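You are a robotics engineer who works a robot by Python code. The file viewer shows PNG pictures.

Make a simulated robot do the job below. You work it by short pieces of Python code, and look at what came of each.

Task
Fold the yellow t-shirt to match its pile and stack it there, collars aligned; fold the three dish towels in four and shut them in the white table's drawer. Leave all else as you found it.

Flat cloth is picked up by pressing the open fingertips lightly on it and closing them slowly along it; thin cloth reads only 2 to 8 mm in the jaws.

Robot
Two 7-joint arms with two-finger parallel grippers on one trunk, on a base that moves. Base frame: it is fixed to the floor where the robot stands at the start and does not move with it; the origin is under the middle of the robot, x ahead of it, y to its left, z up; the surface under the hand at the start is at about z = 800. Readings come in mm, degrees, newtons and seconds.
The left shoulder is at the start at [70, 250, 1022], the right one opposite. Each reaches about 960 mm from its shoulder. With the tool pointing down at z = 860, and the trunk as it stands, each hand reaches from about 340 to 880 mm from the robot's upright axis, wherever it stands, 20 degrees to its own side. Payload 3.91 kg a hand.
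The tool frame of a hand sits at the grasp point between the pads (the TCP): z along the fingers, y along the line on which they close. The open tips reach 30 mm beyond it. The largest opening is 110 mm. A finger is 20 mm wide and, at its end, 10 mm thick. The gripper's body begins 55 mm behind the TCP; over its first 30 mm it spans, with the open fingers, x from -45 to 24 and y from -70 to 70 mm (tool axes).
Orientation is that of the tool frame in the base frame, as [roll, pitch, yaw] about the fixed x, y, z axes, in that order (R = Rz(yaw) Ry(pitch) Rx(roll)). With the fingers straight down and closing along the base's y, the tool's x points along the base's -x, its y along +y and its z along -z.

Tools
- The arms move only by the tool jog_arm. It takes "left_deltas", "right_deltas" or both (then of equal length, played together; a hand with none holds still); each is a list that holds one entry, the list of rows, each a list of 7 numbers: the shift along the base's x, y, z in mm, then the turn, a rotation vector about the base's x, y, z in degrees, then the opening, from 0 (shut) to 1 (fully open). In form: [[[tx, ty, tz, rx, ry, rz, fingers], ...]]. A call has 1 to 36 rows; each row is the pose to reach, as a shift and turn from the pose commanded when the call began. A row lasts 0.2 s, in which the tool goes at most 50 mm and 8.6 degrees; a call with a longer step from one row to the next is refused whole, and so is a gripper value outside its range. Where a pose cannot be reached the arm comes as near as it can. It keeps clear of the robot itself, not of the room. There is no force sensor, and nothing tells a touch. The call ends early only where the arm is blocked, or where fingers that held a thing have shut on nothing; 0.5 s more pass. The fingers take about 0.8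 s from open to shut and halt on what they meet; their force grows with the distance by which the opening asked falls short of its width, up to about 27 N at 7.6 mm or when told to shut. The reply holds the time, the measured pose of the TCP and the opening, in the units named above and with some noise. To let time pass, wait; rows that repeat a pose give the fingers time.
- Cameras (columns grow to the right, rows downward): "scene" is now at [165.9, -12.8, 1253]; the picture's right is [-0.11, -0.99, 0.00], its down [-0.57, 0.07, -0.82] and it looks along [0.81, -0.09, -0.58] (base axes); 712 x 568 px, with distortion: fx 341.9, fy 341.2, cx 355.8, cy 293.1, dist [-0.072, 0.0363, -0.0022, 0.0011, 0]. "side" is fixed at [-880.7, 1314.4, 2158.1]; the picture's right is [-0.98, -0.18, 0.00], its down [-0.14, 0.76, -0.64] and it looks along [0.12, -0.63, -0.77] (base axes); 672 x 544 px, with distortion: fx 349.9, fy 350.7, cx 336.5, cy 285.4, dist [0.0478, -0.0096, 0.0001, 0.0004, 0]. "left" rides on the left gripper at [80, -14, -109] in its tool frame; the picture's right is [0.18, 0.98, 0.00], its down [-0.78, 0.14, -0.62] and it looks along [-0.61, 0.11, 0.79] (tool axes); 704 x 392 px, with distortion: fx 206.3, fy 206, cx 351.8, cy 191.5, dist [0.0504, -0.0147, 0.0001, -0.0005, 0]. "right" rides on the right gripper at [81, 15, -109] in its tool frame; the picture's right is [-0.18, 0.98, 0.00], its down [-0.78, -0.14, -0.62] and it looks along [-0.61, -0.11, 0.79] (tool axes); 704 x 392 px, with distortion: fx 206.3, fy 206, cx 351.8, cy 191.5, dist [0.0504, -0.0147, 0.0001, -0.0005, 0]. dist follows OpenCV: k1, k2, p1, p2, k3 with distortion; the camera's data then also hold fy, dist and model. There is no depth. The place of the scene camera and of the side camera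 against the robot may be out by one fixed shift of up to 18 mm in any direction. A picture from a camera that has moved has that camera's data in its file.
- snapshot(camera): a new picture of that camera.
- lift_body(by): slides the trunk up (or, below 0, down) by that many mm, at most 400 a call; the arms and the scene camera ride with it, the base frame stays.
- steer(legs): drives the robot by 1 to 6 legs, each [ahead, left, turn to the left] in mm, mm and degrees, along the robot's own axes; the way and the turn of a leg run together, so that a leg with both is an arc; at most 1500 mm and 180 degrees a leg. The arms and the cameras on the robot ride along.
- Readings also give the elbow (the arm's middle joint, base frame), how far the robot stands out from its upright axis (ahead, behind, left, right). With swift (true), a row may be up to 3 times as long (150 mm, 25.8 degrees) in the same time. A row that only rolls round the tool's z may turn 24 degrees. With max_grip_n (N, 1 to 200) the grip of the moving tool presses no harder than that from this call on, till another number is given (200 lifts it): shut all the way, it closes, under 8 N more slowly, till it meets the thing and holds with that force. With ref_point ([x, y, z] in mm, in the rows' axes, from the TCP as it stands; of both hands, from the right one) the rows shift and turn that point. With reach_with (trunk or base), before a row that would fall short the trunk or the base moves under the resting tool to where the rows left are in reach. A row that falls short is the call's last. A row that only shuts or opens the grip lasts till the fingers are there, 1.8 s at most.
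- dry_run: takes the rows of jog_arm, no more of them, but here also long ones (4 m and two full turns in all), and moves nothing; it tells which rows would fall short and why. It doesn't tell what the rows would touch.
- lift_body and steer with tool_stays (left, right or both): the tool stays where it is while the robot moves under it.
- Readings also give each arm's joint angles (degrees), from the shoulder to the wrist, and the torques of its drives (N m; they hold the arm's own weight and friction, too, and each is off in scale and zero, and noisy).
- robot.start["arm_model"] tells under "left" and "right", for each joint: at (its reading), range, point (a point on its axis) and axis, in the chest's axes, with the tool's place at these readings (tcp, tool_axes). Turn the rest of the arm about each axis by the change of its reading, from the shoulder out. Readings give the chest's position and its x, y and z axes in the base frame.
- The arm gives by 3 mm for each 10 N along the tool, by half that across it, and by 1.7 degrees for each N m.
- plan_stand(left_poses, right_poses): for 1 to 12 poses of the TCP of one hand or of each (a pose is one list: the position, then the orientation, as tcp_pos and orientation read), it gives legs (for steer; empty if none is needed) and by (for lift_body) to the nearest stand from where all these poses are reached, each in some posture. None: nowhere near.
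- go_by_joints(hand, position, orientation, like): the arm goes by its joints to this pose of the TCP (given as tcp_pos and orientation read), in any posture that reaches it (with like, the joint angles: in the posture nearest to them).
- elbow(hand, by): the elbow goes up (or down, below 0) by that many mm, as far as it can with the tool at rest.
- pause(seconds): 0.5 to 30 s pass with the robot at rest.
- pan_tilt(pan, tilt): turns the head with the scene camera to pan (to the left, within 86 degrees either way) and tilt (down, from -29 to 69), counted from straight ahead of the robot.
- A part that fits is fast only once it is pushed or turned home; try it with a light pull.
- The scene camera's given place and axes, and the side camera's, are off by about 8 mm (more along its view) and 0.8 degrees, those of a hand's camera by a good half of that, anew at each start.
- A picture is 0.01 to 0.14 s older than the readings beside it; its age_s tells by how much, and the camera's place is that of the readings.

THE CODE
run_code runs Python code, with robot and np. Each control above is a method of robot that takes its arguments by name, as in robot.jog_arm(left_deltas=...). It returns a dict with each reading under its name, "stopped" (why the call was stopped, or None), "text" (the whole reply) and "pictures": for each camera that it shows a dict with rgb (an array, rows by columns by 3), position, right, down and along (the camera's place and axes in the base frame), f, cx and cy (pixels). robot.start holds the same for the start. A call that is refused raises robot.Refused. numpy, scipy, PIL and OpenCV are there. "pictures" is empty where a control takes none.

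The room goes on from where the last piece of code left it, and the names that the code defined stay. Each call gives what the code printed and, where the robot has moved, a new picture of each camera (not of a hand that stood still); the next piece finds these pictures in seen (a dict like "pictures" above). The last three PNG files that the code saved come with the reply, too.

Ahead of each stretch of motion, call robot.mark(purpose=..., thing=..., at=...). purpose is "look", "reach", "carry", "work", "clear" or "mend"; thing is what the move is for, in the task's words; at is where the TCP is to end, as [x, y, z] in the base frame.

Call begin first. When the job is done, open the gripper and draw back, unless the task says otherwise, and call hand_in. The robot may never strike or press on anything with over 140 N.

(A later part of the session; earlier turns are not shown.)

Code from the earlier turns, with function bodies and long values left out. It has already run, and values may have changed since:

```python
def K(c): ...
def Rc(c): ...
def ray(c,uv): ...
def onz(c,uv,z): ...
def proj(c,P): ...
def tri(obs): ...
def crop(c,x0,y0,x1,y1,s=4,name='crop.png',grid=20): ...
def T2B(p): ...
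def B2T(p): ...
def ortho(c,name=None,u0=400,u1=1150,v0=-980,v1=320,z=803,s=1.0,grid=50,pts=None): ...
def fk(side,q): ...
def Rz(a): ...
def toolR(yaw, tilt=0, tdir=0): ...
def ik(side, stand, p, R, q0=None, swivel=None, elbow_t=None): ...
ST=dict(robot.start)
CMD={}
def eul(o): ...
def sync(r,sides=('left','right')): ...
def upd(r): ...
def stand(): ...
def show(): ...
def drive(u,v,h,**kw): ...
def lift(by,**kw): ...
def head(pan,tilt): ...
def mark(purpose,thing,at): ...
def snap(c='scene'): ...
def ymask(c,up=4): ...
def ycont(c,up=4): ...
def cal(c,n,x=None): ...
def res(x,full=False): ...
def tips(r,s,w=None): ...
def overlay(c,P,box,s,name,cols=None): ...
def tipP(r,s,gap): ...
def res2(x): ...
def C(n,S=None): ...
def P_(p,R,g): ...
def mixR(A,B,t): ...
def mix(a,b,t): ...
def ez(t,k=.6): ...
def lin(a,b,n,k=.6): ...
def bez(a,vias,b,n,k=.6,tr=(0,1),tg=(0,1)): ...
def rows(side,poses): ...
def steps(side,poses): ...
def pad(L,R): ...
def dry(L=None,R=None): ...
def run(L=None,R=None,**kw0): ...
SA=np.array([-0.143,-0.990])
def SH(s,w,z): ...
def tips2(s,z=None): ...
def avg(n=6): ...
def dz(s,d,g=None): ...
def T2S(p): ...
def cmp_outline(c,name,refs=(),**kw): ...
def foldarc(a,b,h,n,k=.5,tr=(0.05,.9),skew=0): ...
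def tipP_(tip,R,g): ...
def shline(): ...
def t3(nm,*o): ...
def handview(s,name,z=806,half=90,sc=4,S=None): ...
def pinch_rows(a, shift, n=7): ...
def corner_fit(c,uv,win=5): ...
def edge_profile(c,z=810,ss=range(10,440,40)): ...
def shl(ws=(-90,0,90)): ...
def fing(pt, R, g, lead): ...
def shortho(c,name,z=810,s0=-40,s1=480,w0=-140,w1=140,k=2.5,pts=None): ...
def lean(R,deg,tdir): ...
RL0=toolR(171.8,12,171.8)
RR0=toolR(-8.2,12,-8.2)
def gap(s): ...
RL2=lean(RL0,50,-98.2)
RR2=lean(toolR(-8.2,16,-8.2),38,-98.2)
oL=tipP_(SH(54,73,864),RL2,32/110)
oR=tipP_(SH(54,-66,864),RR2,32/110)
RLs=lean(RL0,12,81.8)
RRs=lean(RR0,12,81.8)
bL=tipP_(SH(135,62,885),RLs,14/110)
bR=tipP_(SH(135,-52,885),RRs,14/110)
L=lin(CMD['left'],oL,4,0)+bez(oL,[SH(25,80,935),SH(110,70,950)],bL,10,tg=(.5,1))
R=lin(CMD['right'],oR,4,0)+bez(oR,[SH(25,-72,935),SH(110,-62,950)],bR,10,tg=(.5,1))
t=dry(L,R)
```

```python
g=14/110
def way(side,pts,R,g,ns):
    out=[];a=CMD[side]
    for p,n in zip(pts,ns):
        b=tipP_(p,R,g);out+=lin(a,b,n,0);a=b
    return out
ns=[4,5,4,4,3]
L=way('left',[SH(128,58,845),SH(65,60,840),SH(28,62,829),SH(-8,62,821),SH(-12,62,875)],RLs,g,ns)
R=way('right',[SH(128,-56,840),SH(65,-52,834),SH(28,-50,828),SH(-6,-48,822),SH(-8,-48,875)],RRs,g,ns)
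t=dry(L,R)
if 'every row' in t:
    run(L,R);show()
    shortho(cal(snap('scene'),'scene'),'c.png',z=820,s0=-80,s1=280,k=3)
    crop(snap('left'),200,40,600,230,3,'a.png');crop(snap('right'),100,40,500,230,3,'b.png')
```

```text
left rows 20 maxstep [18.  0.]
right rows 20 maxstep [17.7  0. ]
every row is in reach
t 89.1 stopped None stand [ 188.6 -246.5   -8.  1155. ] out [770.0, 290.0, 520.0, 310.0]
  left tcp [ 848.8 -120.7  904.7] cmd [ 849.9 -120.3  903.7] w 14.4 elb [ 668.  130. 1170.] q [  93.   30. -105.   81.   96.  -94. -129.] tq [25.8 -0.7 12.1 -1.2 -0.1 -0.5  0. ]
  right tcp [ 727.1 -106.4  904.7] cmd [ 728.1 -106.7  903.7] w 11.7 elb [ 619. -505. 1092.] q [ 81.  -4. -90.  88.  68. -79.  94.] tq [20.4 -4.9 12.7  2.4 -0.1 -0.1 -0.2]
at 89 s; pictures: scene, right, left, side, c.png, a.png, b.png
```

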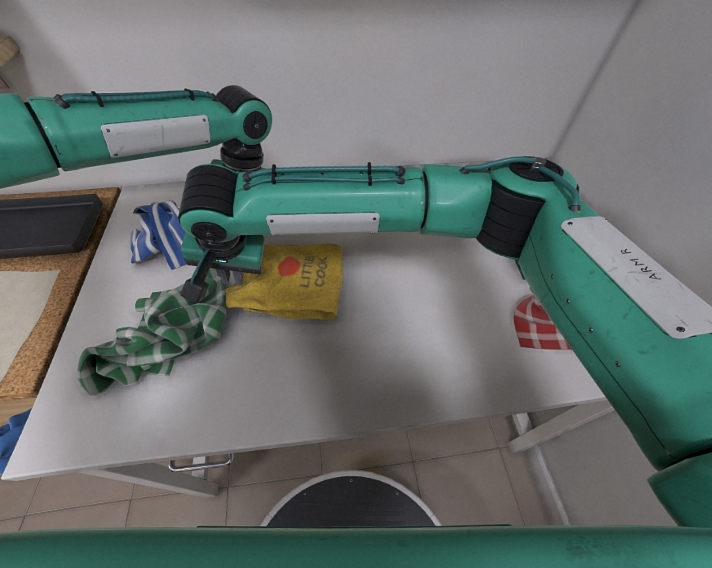

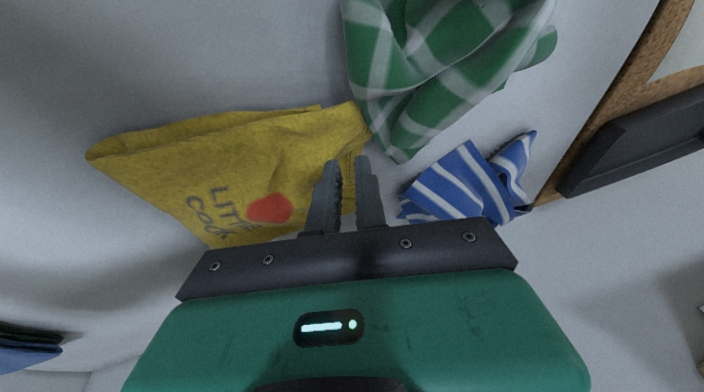

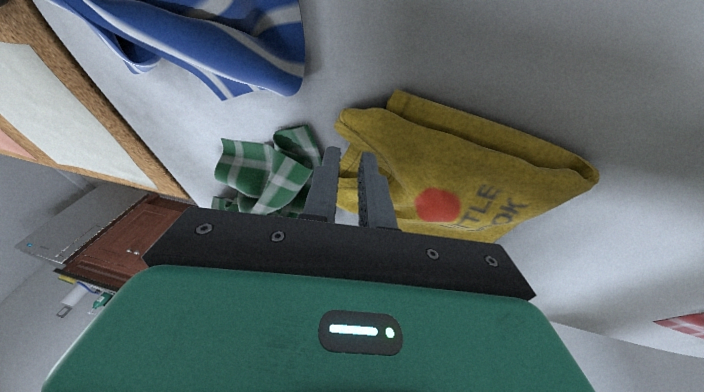

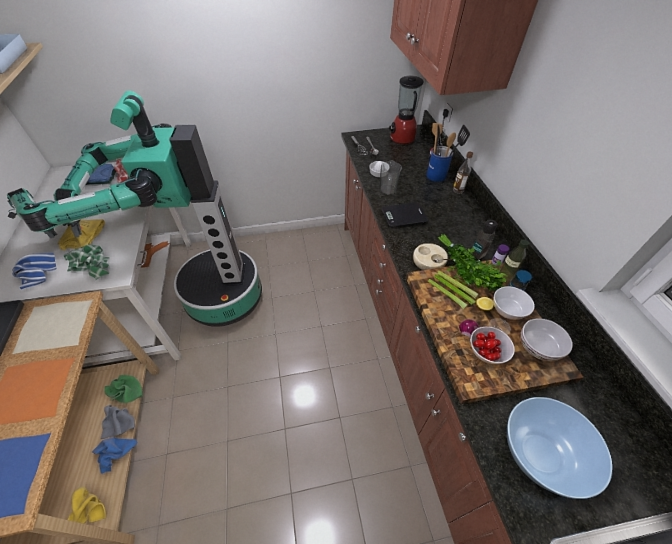

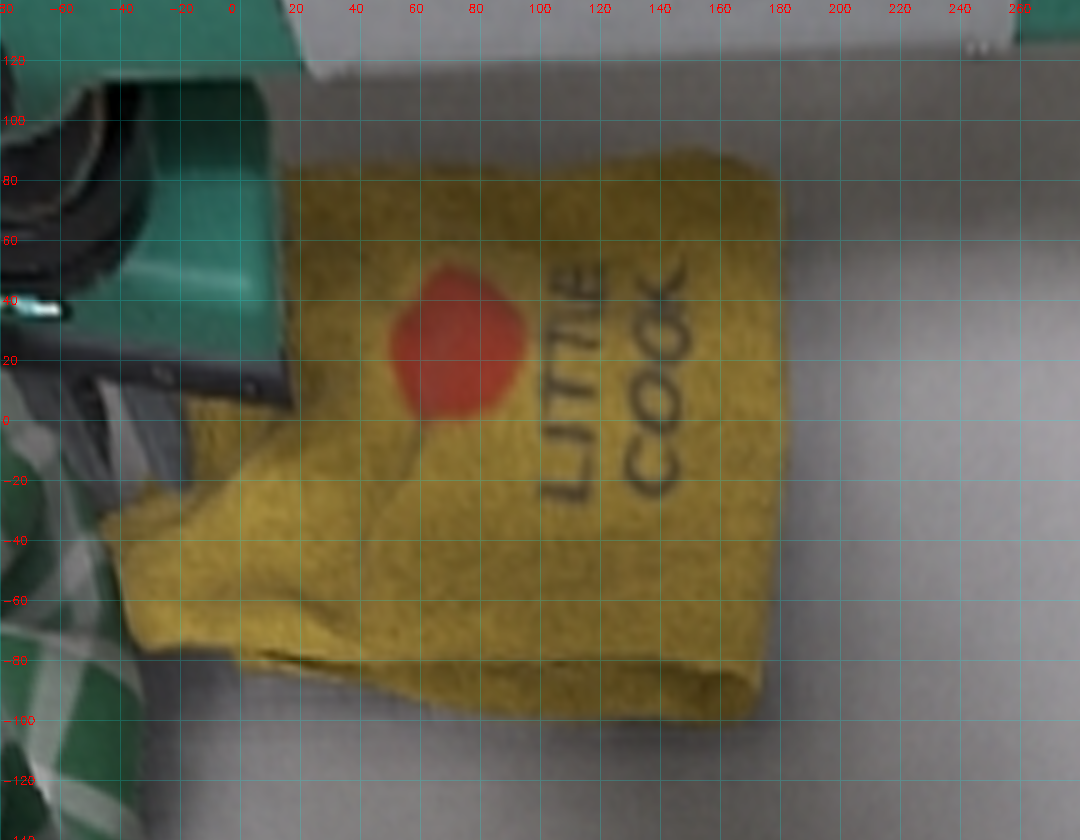

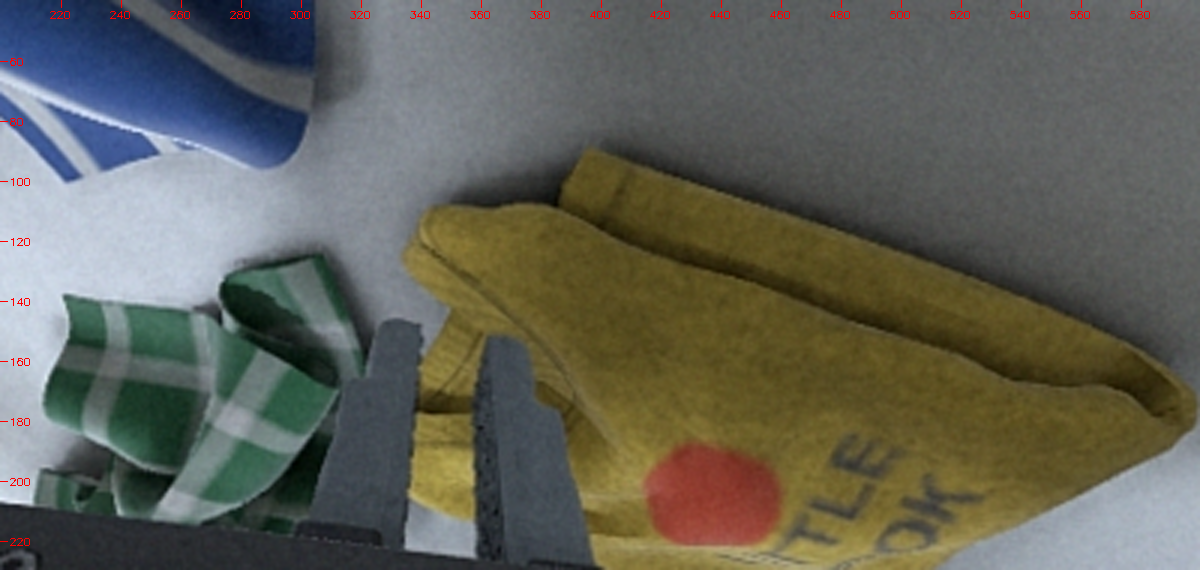

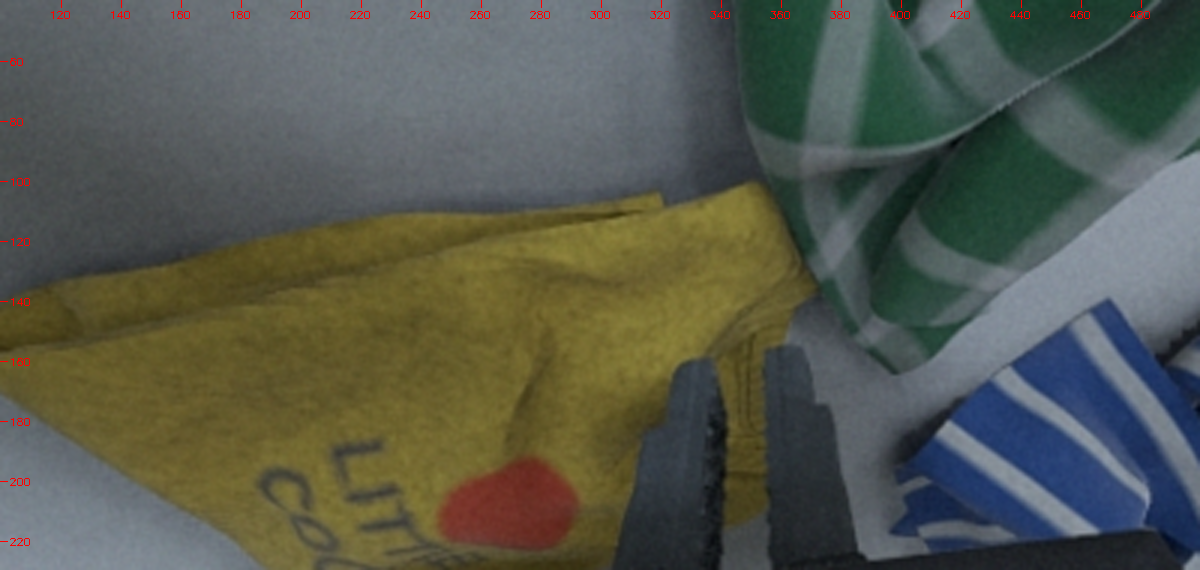

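```python
Rg=toolR(-8.2,6,81.8)
hR=tipP_(SH(160,8,850),Rg,62/110)
R=bez(CMD['right'],[SH(100,-20,925)],hR,10)
hL=P_((700,90,1080),toolR(-98),0.4)
L=bez(CMD['left'],[(850,-60,1030)],hL,14)
t=dry(L,R)
mark('reach','yellow t-shirt',hR['p'])
if 'every row' in t:
    run(L,R);show()
    shortho(cal(snap('scene'),'scene'),'c.png',z=820,s0=-80,s1=280,k=3)
    shortho(cal(snap('right'),'right'),'b.png',z=818,s0=-80,s1=280,k=3,pts=tips2('right'))
    st=stand();q=ST['right_joint angles']
    for p,R_ in [((750,-300,1080),toolR(0,20,90)),((760,-550,1090),toolR(50,25,130)),((730,-765,1080),toolR(90,28,180)),((800,-765,980),toolR(90,22,180)),((885,-765,895),toolR(90,12,180))]:
        q,e,el=ik('right',st,p,R_,q0=q);print(q.round(0),round(e,1),el.round(0))
```

```text
left rows 14 maxstep [30.6  7.4]
right rows 14 maxstep [23.4  1.5]
every row is in reach
t 92.4 stopped None stand [ 188.6 -246.6   -8.  1154.7] out [620.0, 290.0, 710.0, 390.0]
  left tcp [ 699.    89.7 1080.9] cmd [ 700.   90. 1080.] w 42.1 elb [ 452.  358. 1201.] q [ 114.   76.  -98.  118.  102. -101.  -47.] tq [12.8 -6.9 11.8 -2.2 -0.2 -0.1  0.1]
  right tcp [ 765.  -278.6  880.9] cmd [ 766.1 -279.   879.8] w 62.4 elb [ 596. -632. 1084.] q [ 80.  14. -88.  89.  81. -83.  75.] tq [21.6 -2.7 11.9  2.6  0.1 -0.2 -0.1]
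[ 88.  21. -73.  95.  98. -89.  67.] 0.0 [ 587. -680. 1151.]
[  84.   39.  -64.   83.  109. -112.   -7.] 0.0 [ 512. -784. 1129.]
[ 112.   47. -115.   70.  113. -115.  -78.] 0.0 [ 453. -819. 1258.]
[ 102.   39. -115.   57.  110. -102.  -84.] 0.0 [ 506. -786. 1213.]
[  90.   27. -114.   34.  109.  -90.  -94.] 0.0 [ 564. -721. 1152.]
at 92 s; pictures: scene, right, left, side, c.png, b.png
```

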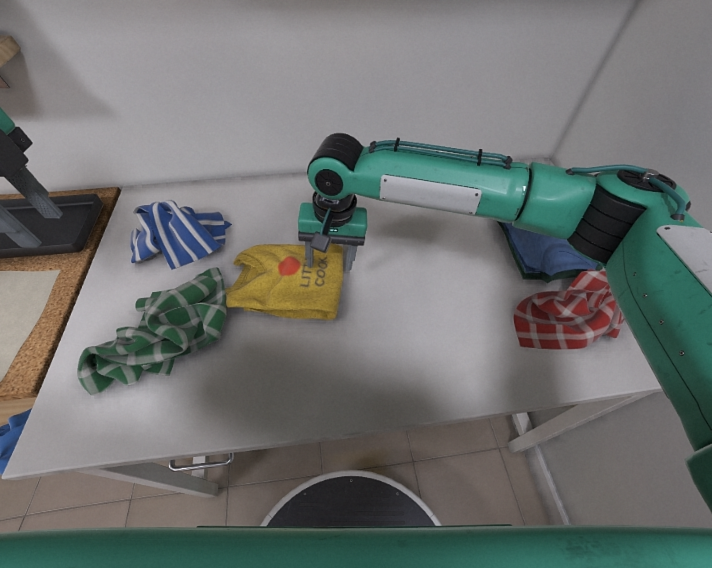

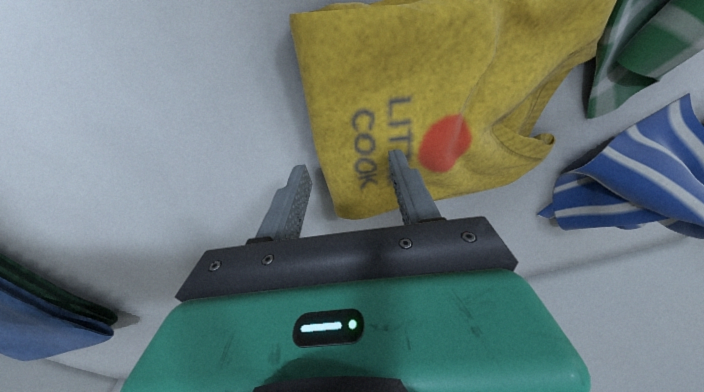

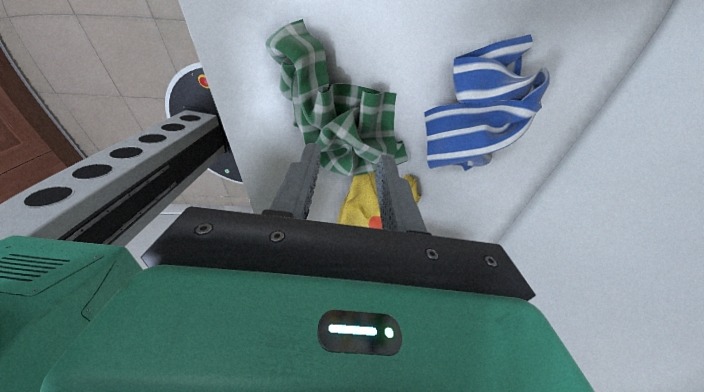

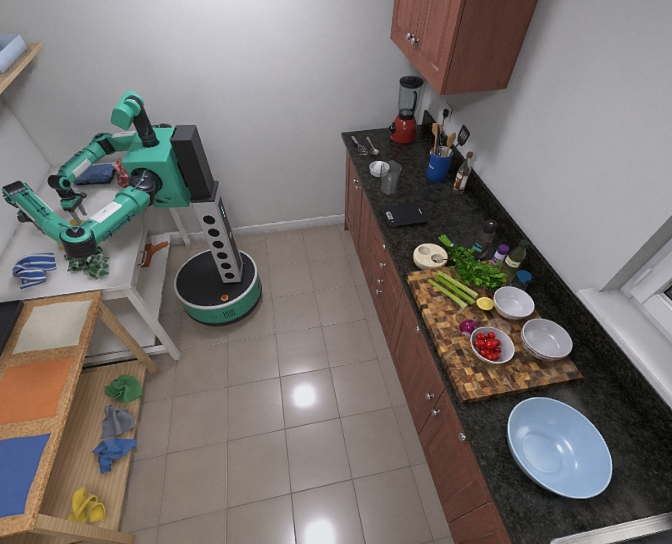

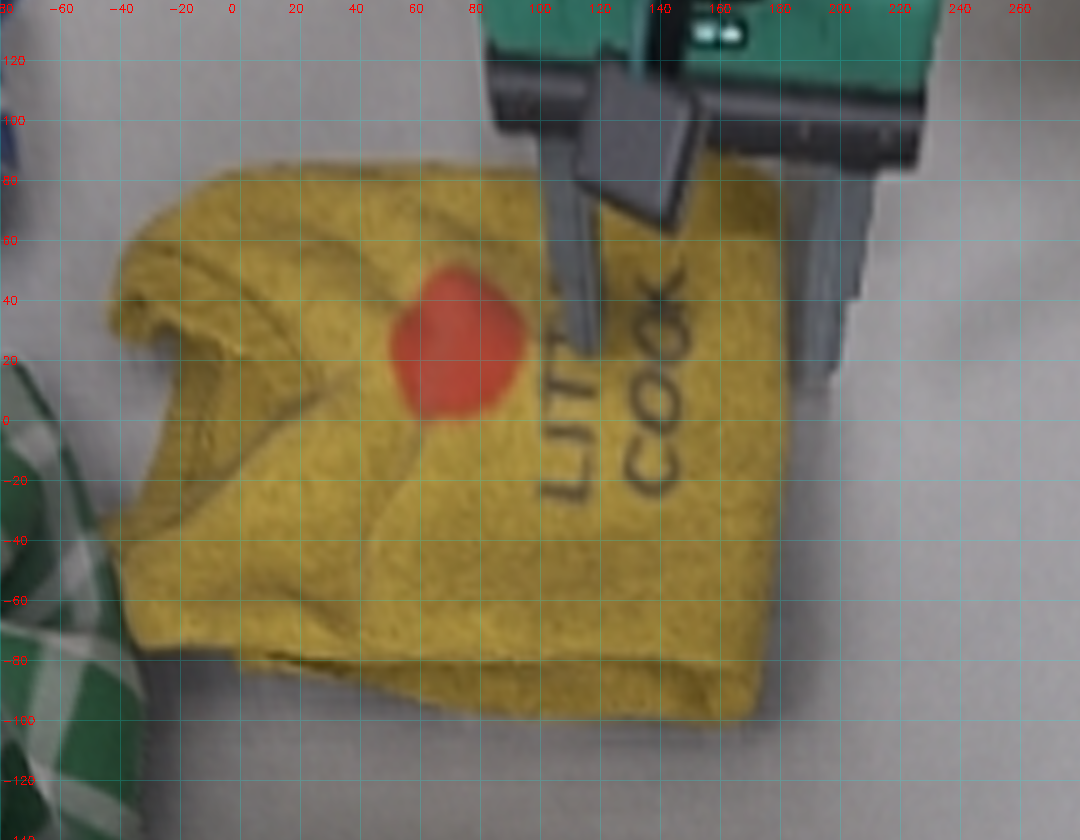

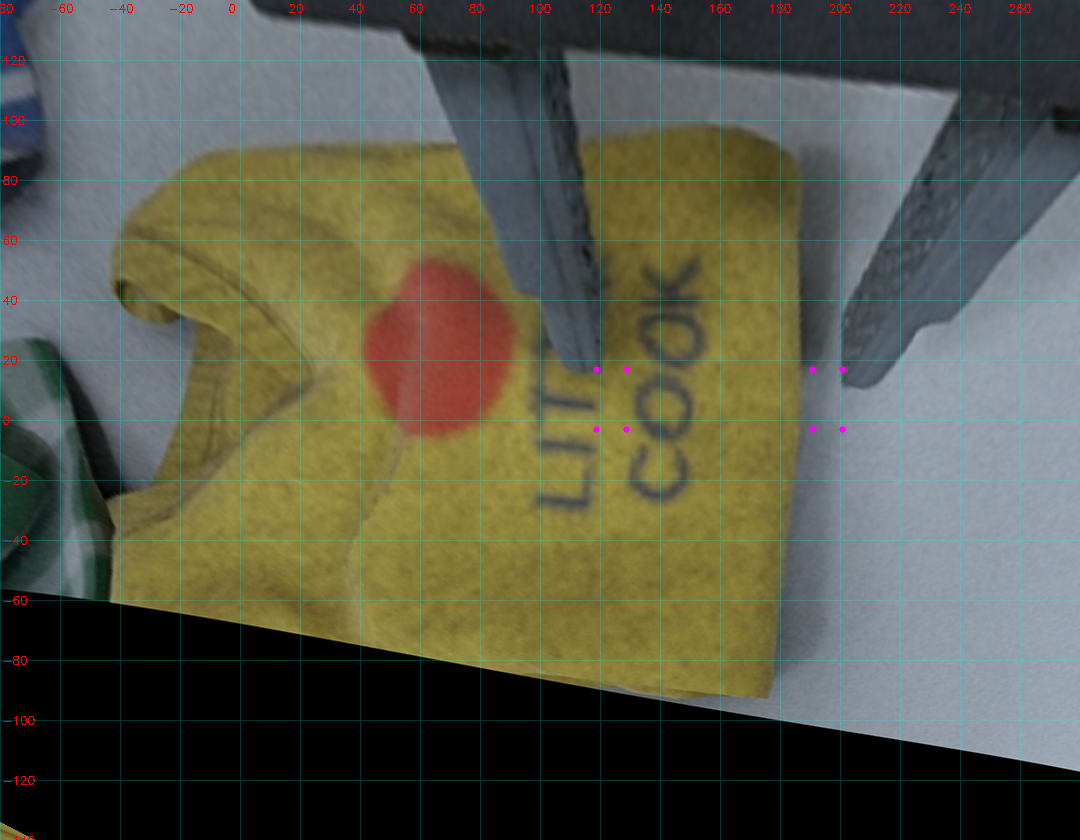

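```python
ls=np.r_[SA,0]
a=fing(SH(131,2,810),toolR(-8.2,6,81.8),62/110,ls)
run(None,lin(CMD['right'],a,5));show();print(gap('right'))
R=[]
for gmm in np.linspace(57,14,9):
    th=np.degrees(np.arcsin(7.2/(gmm+10)))
    R.append(fing(SH(131,2,809.5),toolR(-8.2,th,81.8),gmm/110,ls))
R+= [P_(R[-1]['p'],R[-1]['R'],6/110),P_(R[-1]['p'],R[-1]['R'],0),P_(R[-1]['p'],R[-1]['R'],0)]
if 0.8<gap('right')<9:
    run(None,R);show()
crop(snap('right'),200,20,560,230,3,'b.png');crop(snap('scene'),200,210,400,340,5,'c.png')
```

```text
t 93.7 stopped None stand [ 188.6 -246.5   -8.  1155. ] out [620.0, 290.0, 710.0, 390.0]
  left tcp [ 698.7   89.8 1081. ] cmd [ 700.   90. 1080.] w 42.1 elb [ 451.  359. 1201.] q [ 114.   76.  -98.  118.  102. -101.  -47.] tq [12.8 -7.7 11.5 -2.1 -0.3 -0.1  0.1]
  right tcp [ 760.1 -279.6  841.3] cmd [ 759.9 -280.   836.6] w 62.8 elb [ 590. -633. 1061.] q [ 76.  14. -90.  89.  78. -80.  75.] tq [17.6 -1.6  8.4  3.2  0.3 -0.7 -0.1]
4.7
t 96.8 stopped None stand [ 188.6 -246.5   -8.  1155.2] out [620.0, 290.0, 710.0, 410.0]
  left tcp [ 698.9   89.7 1080.9] cmd [ 700.   90. 1080.] w 42.1 elb [ 452.  358. 1201.] q [ 114.   76.  -98.  118.  102. -100.  -47.] tq [13.1 -6.8 11.8 -1.9 -0.2 -0.2  0.1]
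  right tcp [ 762.5 -262.2  840.4] cmd [ 762.5 -261.9  836. ] w 9.0 elb [ 579. -647. 1041.] q [ 73.  17. -87.  90.  78. -71.  72.] tq [18.8 -2.7  8.8  3.9  0.3 -0.  -0.1]
at 97 s; pictures: scene, right, side, b.png, c.png
```

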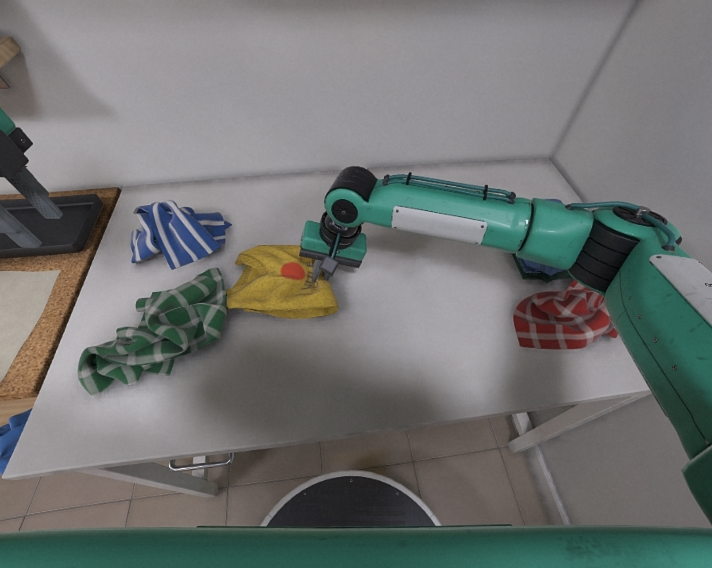

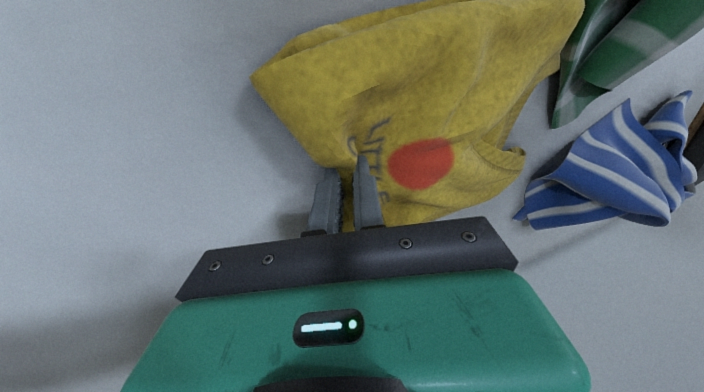

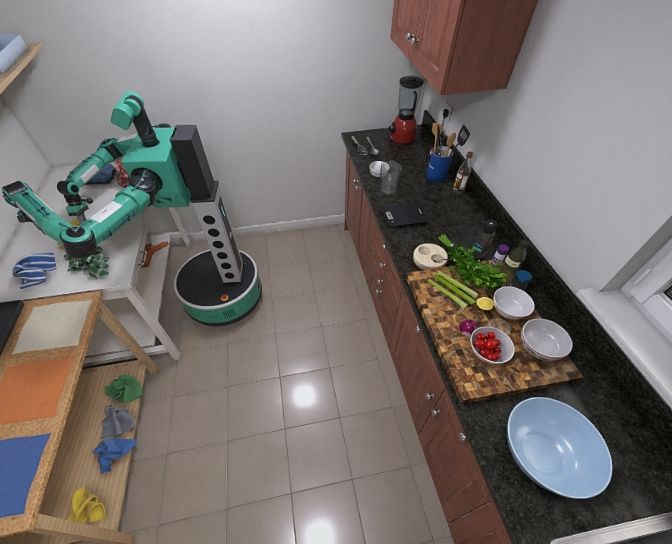

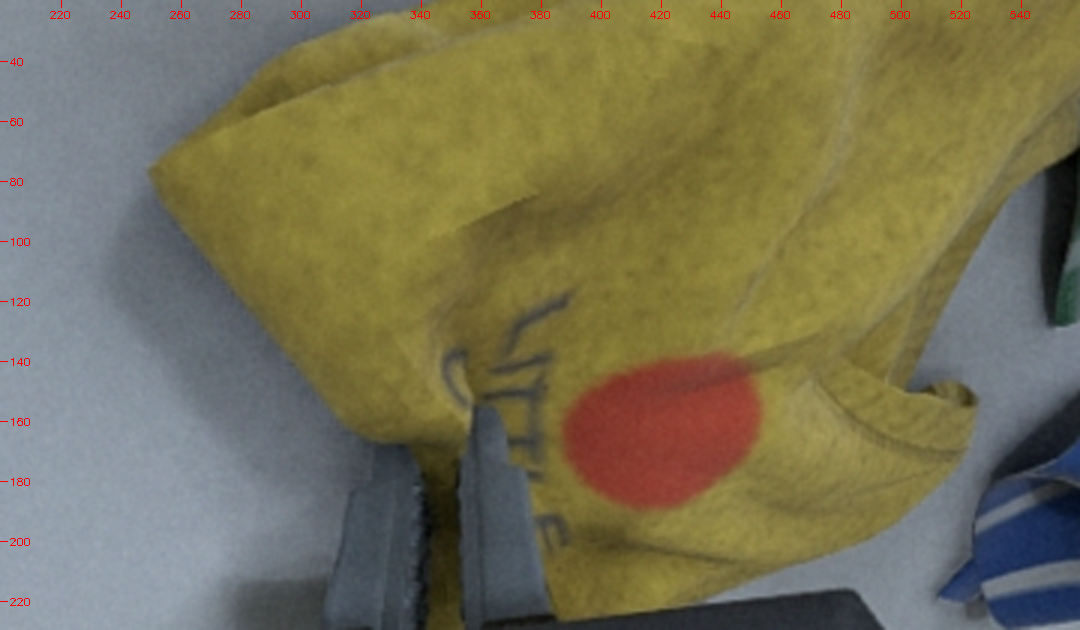

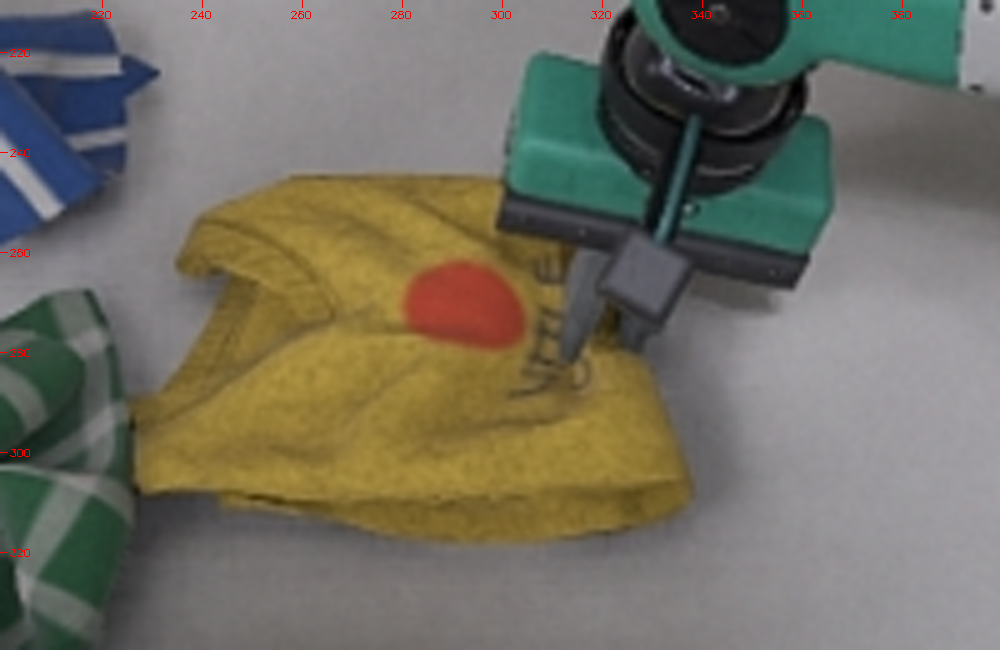

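```python
mark('carry','yellow t-shirt',(885,-765,895))
b=tipP_((760,-400,1040),toolR(15,24,105),0)
R=bez(CMD['right'],[SH(160,2,900),(750,-300,1030)],b,14)
run(None,R);show()
crop(snap('scene'),270,130,520,330,4,'c.png');crop(snap('side'),20,130,160,260,7,'b.png')
```

```text
t 100.5 stopped None stand [ 188.6 -246.5   -8.  1155.8] out [680.0, 290.0, 710.0, 530.0]
  left tcp [ 699.2   89.6 1080.7] cmd [ 700.   90. 1080.] w 42.1 elb [ 451.  359. 1201.] q [ 114.   76.  -98.  118.  102. -100.  -47.] tq [13.5 -7.8 11.8 -2.3 -0.1 -0.3  0.1]
  right tcp [ 762.6 -411.5 1067.7] cmd [ 763.2 -411.8 1067.4] w 8.2 elb [ 539. -748. 1136.] q [ 86.  33. -71.  93. 106. -92.  39.] tq [22.3 -1.7 12.4  1.4  0.6 -0.  -0.2]
at 102 s; pictures: scene, right, side, c.png, b.png
```

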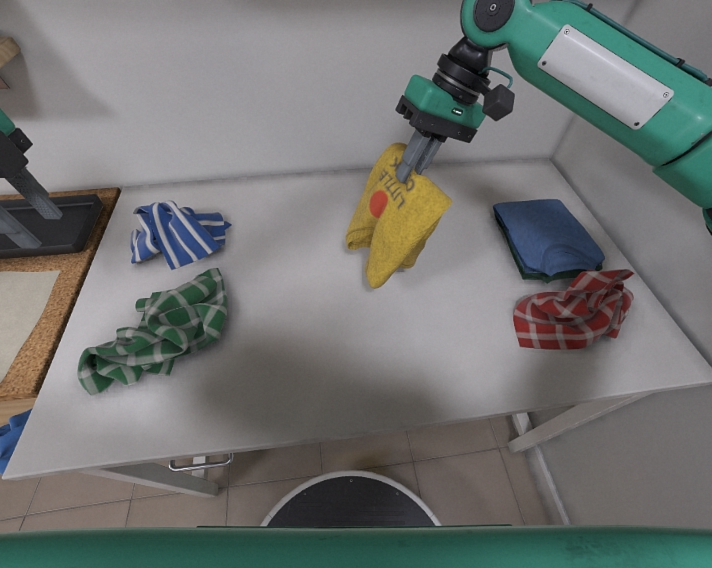

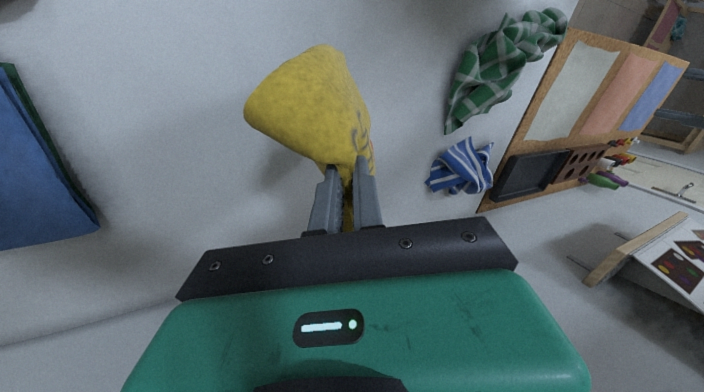

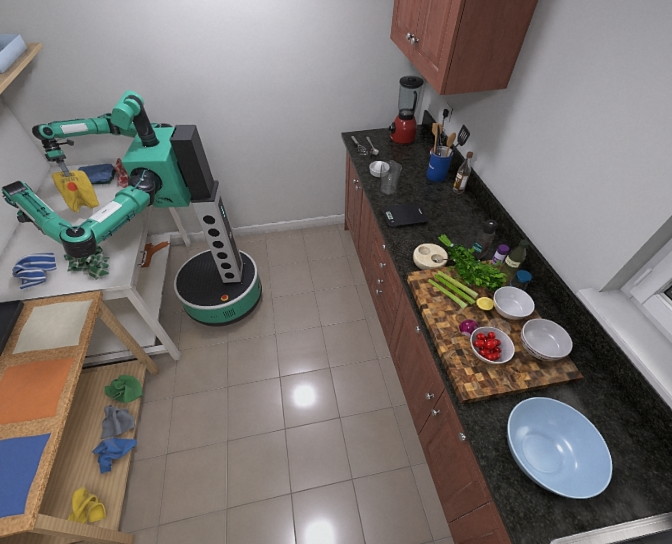

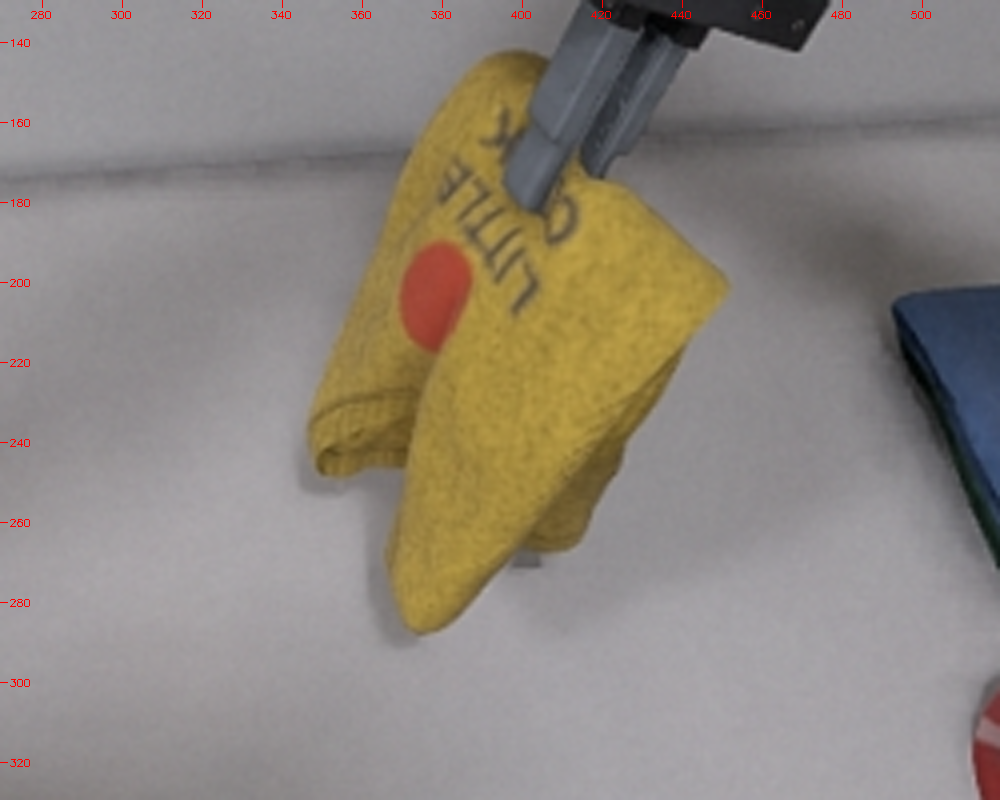

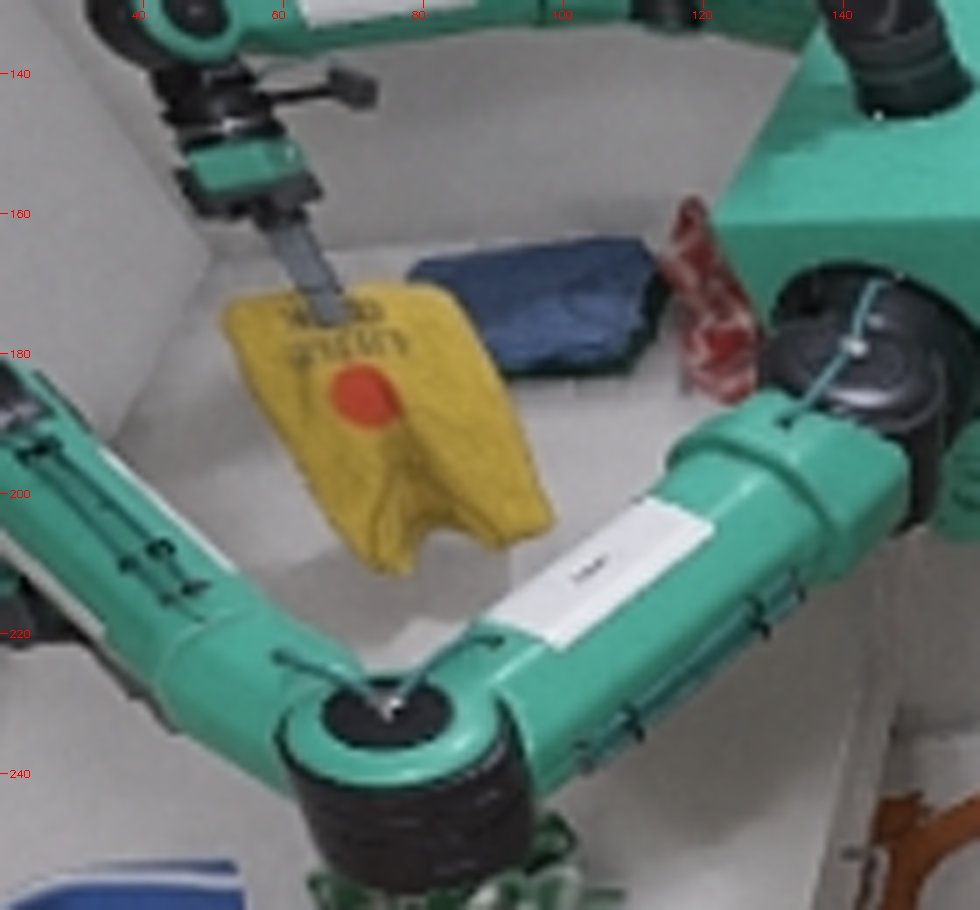

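```python
p1=t3('near shoulder',('scene',(376,287)),('side',(98,204.5)))
p2=t3('far collar',('scene',(351,248)),('side',(75,211)))
p3=t3('near fold corner',('scene',(452,201)),('right',(245,112)))
tip=CMD['right']['p']+30*CMD['right']['R'][:,2];print(tip,(Rz(-15)@(p1-tip)),(Rz(-15)@(p2-tip)))
ortho(C('scene'),'a.png',u0=520,u1=1000,v0=-960,v1=-560,z=840,s=2.4)
```

```text
near shoulder sw [243.9 -68.9] T [ 678.5 -347.8  881.8] [1.3 0.5]
far collar sw [199.5  38.5] T [ 791.1 -319.2  871.2] [3.6 1.6]
near fold corner sw [354.2 -11.9] T [ 719.1 -465.1 1022.4] [0.9 2.6]
[ 760. -400. 1040.] [ -65.2   71.5 -158.2] [  50.9   70.  -168.8]
at 102 s; pictures: a.png
```

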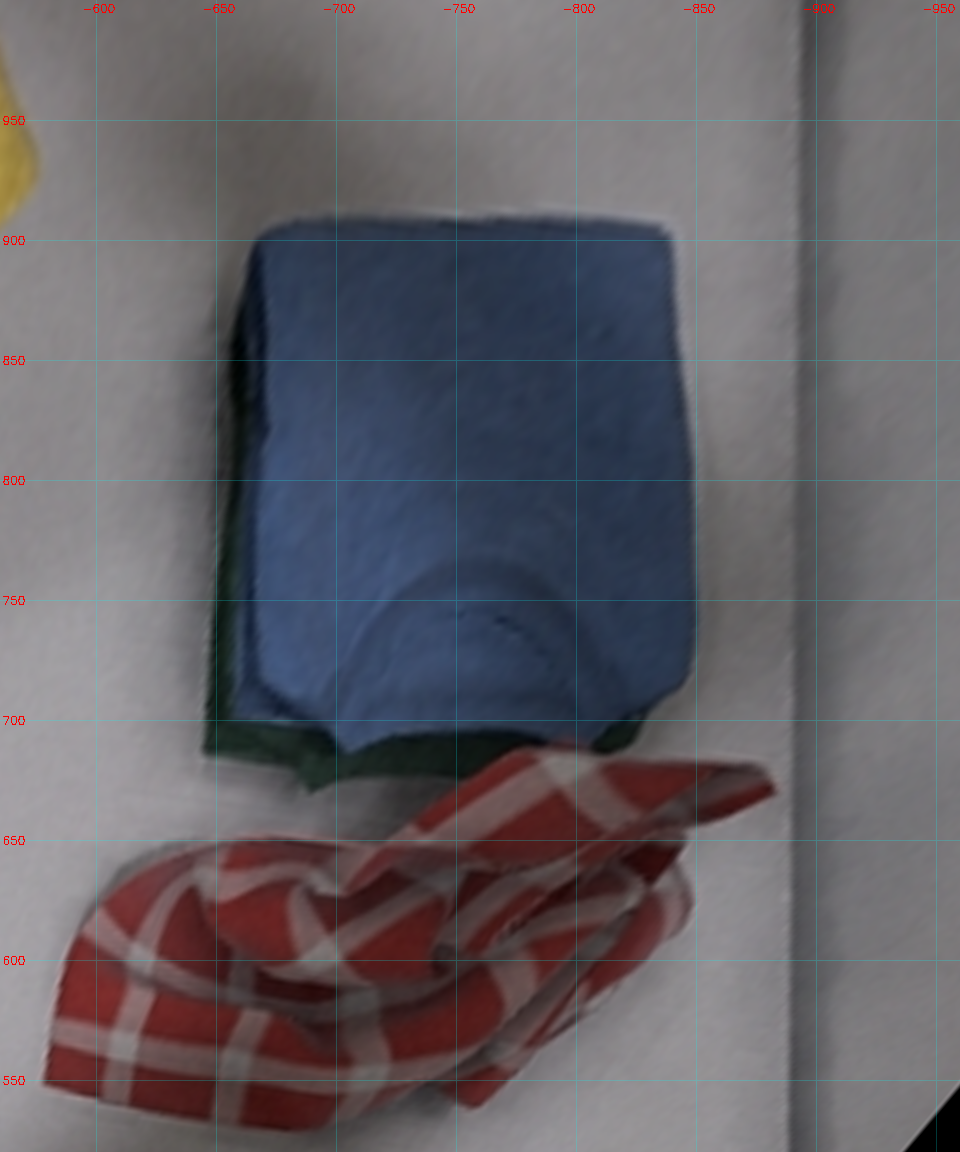

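```python
b=tipP_((760,-758,1022),toolR(90,26,180),0)
R=bez(CMD['right'],[(790,-560,1090),(780,-740,1085)],b,16)
t=dry(None,R)
if 'every row' in t:
    run(None,R[:9]);show()
    if B2T(ST['right_elbow'])[1]>-835:
        run(None,R[9:]);show()
```

```text
right rows 16 maxstep [34.3  5.4]
every row is in reach
t 105.4 stopped None stand [ 188.6 -246.6   -8.  1154.8] out [780.0, 290.0, 710.0, 580.0]
  left tcp [ 699.2   89.2 1081. ] cmd [ 700.   90. 1080.] w 42.1 elb [ 451.  359. 1200.] q [ 114.   76.  -98.  118.  102. -101.  -47.] tq [13.2 -7.4 11.7 -2.  -0.2 -0.2  0.1]
  right tcp [ 779.8 -664.  1078.3] cmd [ 780.5 -664.3 1078.2] w 7.8 elb [ 486. -796. 1221.] q [ 103.   43.  -98.   68.  118. -110.  -36.] tq [21.5 -5.9 11.  -1.5  0.5 -0.6 -0.2]
t 107.8 stopped None stand [ 188.6 -246.5   -8.  1154.6] out [790.0, 290.0, 710.0, 580.0]
  left tcp [ 699.3   89.1 1081. ] cmd [ 700.   90. 1080.] w 42.1 elb [ 451.  359. 1200.] q [ 114.   76.  -98.  118.  102. -101.  -47.] tq [13.1 -7.3 11.8 -2.  -0.2 -0.2  0.1]
  right tcp [ 773.1 -757.5 1049.3] cmd [ 773.2 -758.  1049. ] w 7.4 elb [ 484. -792. 1241.] q [ 108.   42. -114.   62.  111. -112.  -81.] tq [22.9 -7.2 10.4 -2.6  0.3 -0.8 -0.2]
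at 108 s; pictures: scene, right, side
```

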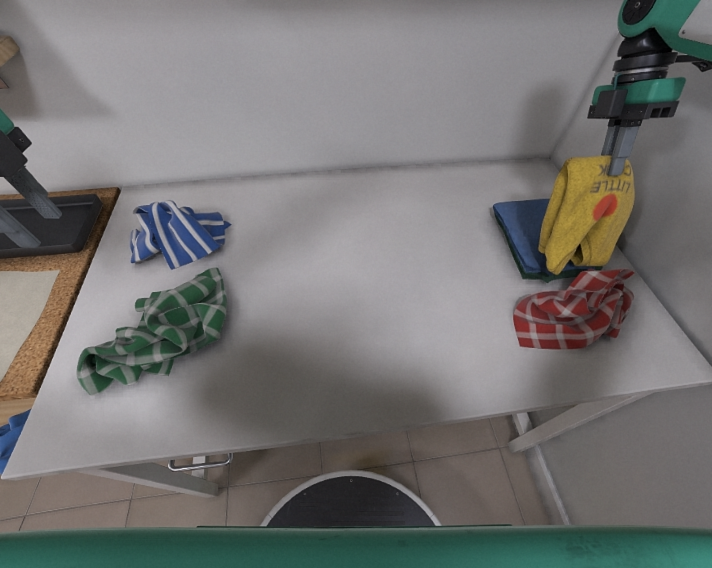

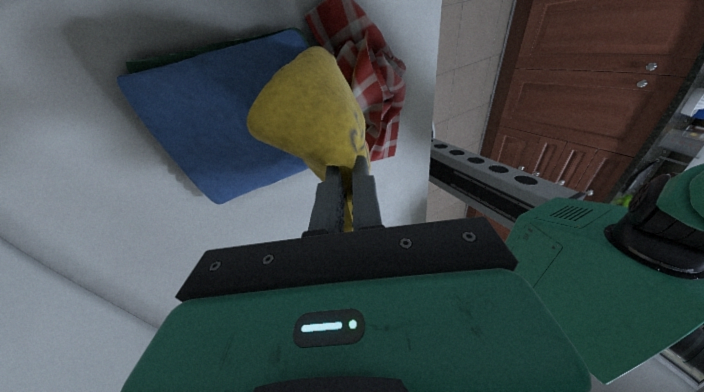

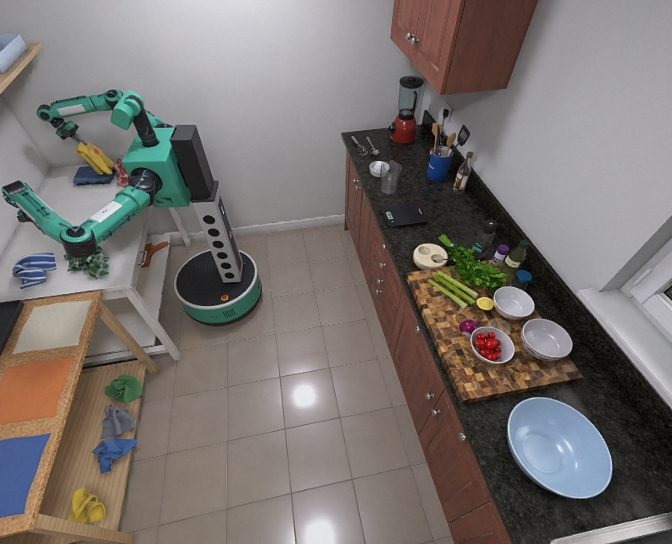

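```python
crop(seen['scene'],480,130,660,310,5,'a.png',grid=10);crop(seen['side'],60,125,140,200,12,'b.png',grid=10)
```

```text
at 108 s; pictures: a.png, b.png
```

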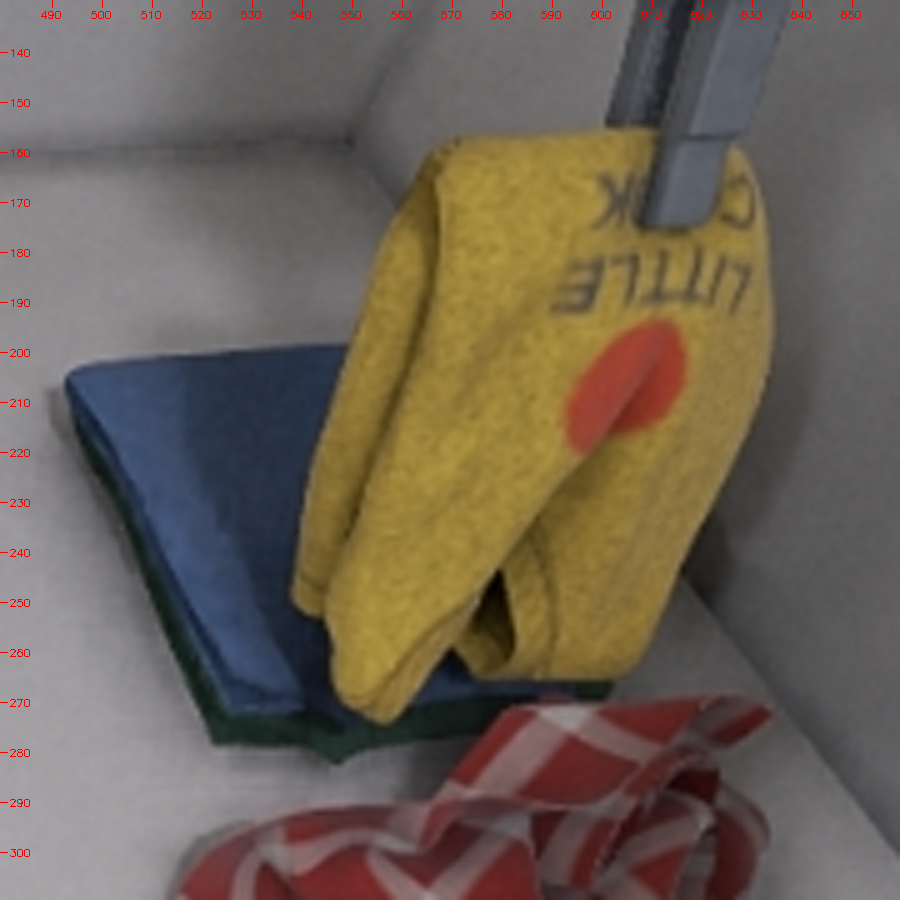

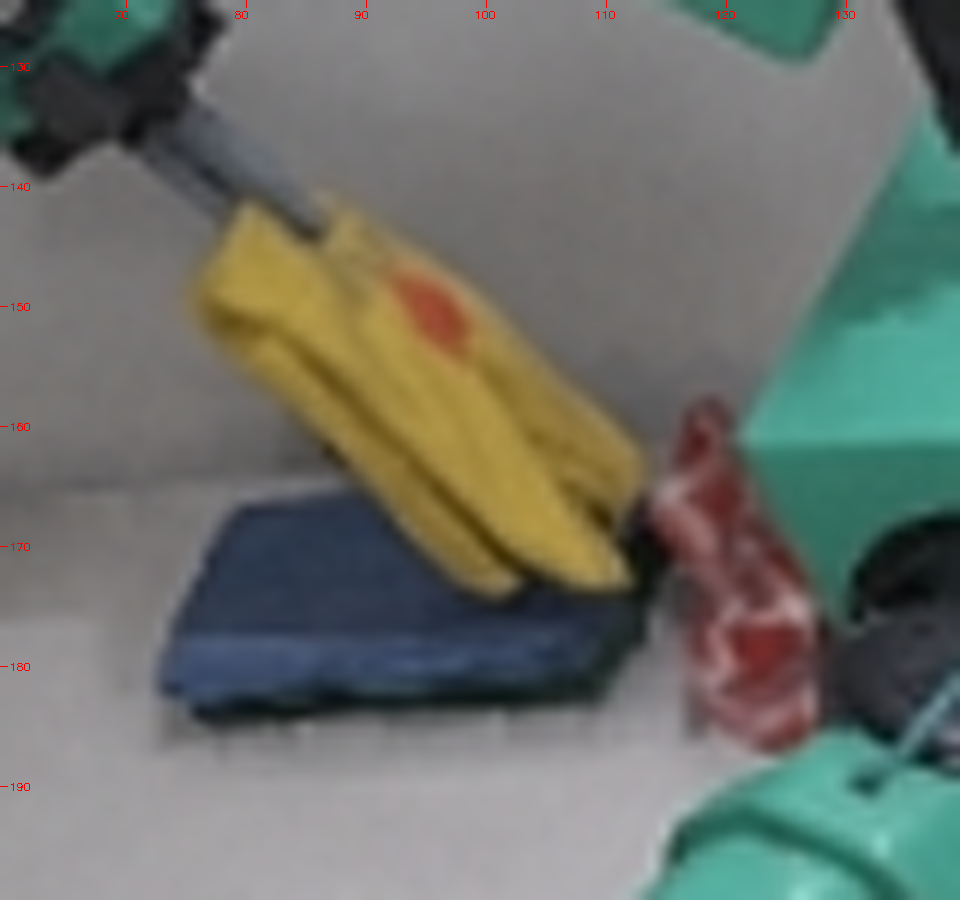

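```python
t3('left collar',('scene',(556,274)),('side',(112,173)))
t3('hem left',('scene',(540,252)),('side',(100,174)))
t3('right shoulder',('scene',(607,263)),('side',(113,164)))
a=CMD['right']
b=tipP_((866,-760,858),toolR(90,20,180),0)
R=bez(a,[(772,-758,1000),(830,-760,935)],b,16,k=.4)
t=dry(None,R)
if 'every row' in t:
    run(None,R[:9]);show()
    crop(snap('scene'),470,130,670,310,5,'a.png',grid=10);crop(snap('side'),50,125,140,200,12,'b.png',grid=10)
```

```text
left collar sw [589.1 -25.1] T [ 672.5 -695.7  866.4] [1.3 0.5]
hem left sw [578.9  39.3] T [ 737.7 -694.8  864.4] [3.8 1.5]
right shoulder sw [717.1  16.2] T [ 695.  -828.2  852.8] [1.6 0.6]
right rows 16 maxstep [15.9  0.4]
every row is in reach
t 115.3 stopped None stand [ 188.6 -246.5   -8.  1154.9] out [820.0, 290.0, 710.0, 550.0]
  left tcp [ 698.8   89.4 1081.3] cmd [ 700.   90. 1080.] w 42.1 elb [ 451.  359. 1200.] q [ 114.   76.  -98.  118.  102. -101.  -47.] tq [13.3 -7.3 11.6 -2.3 -0.2 -0.1  0.1]
  right tcp [ 815.5 -759.4  955.1] cmd [ 816.3 -759.2  954.8] w 7.4 elb [ 520. -768. 1194.] q [  98.   37. -113.   52.  108. -102.  -85.] tq [23.8 -4.3  8.1 -2.2  0.1 -0.6 -0.2]
at 115 s; pictures: scene, right, side, a.png, b.png
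```

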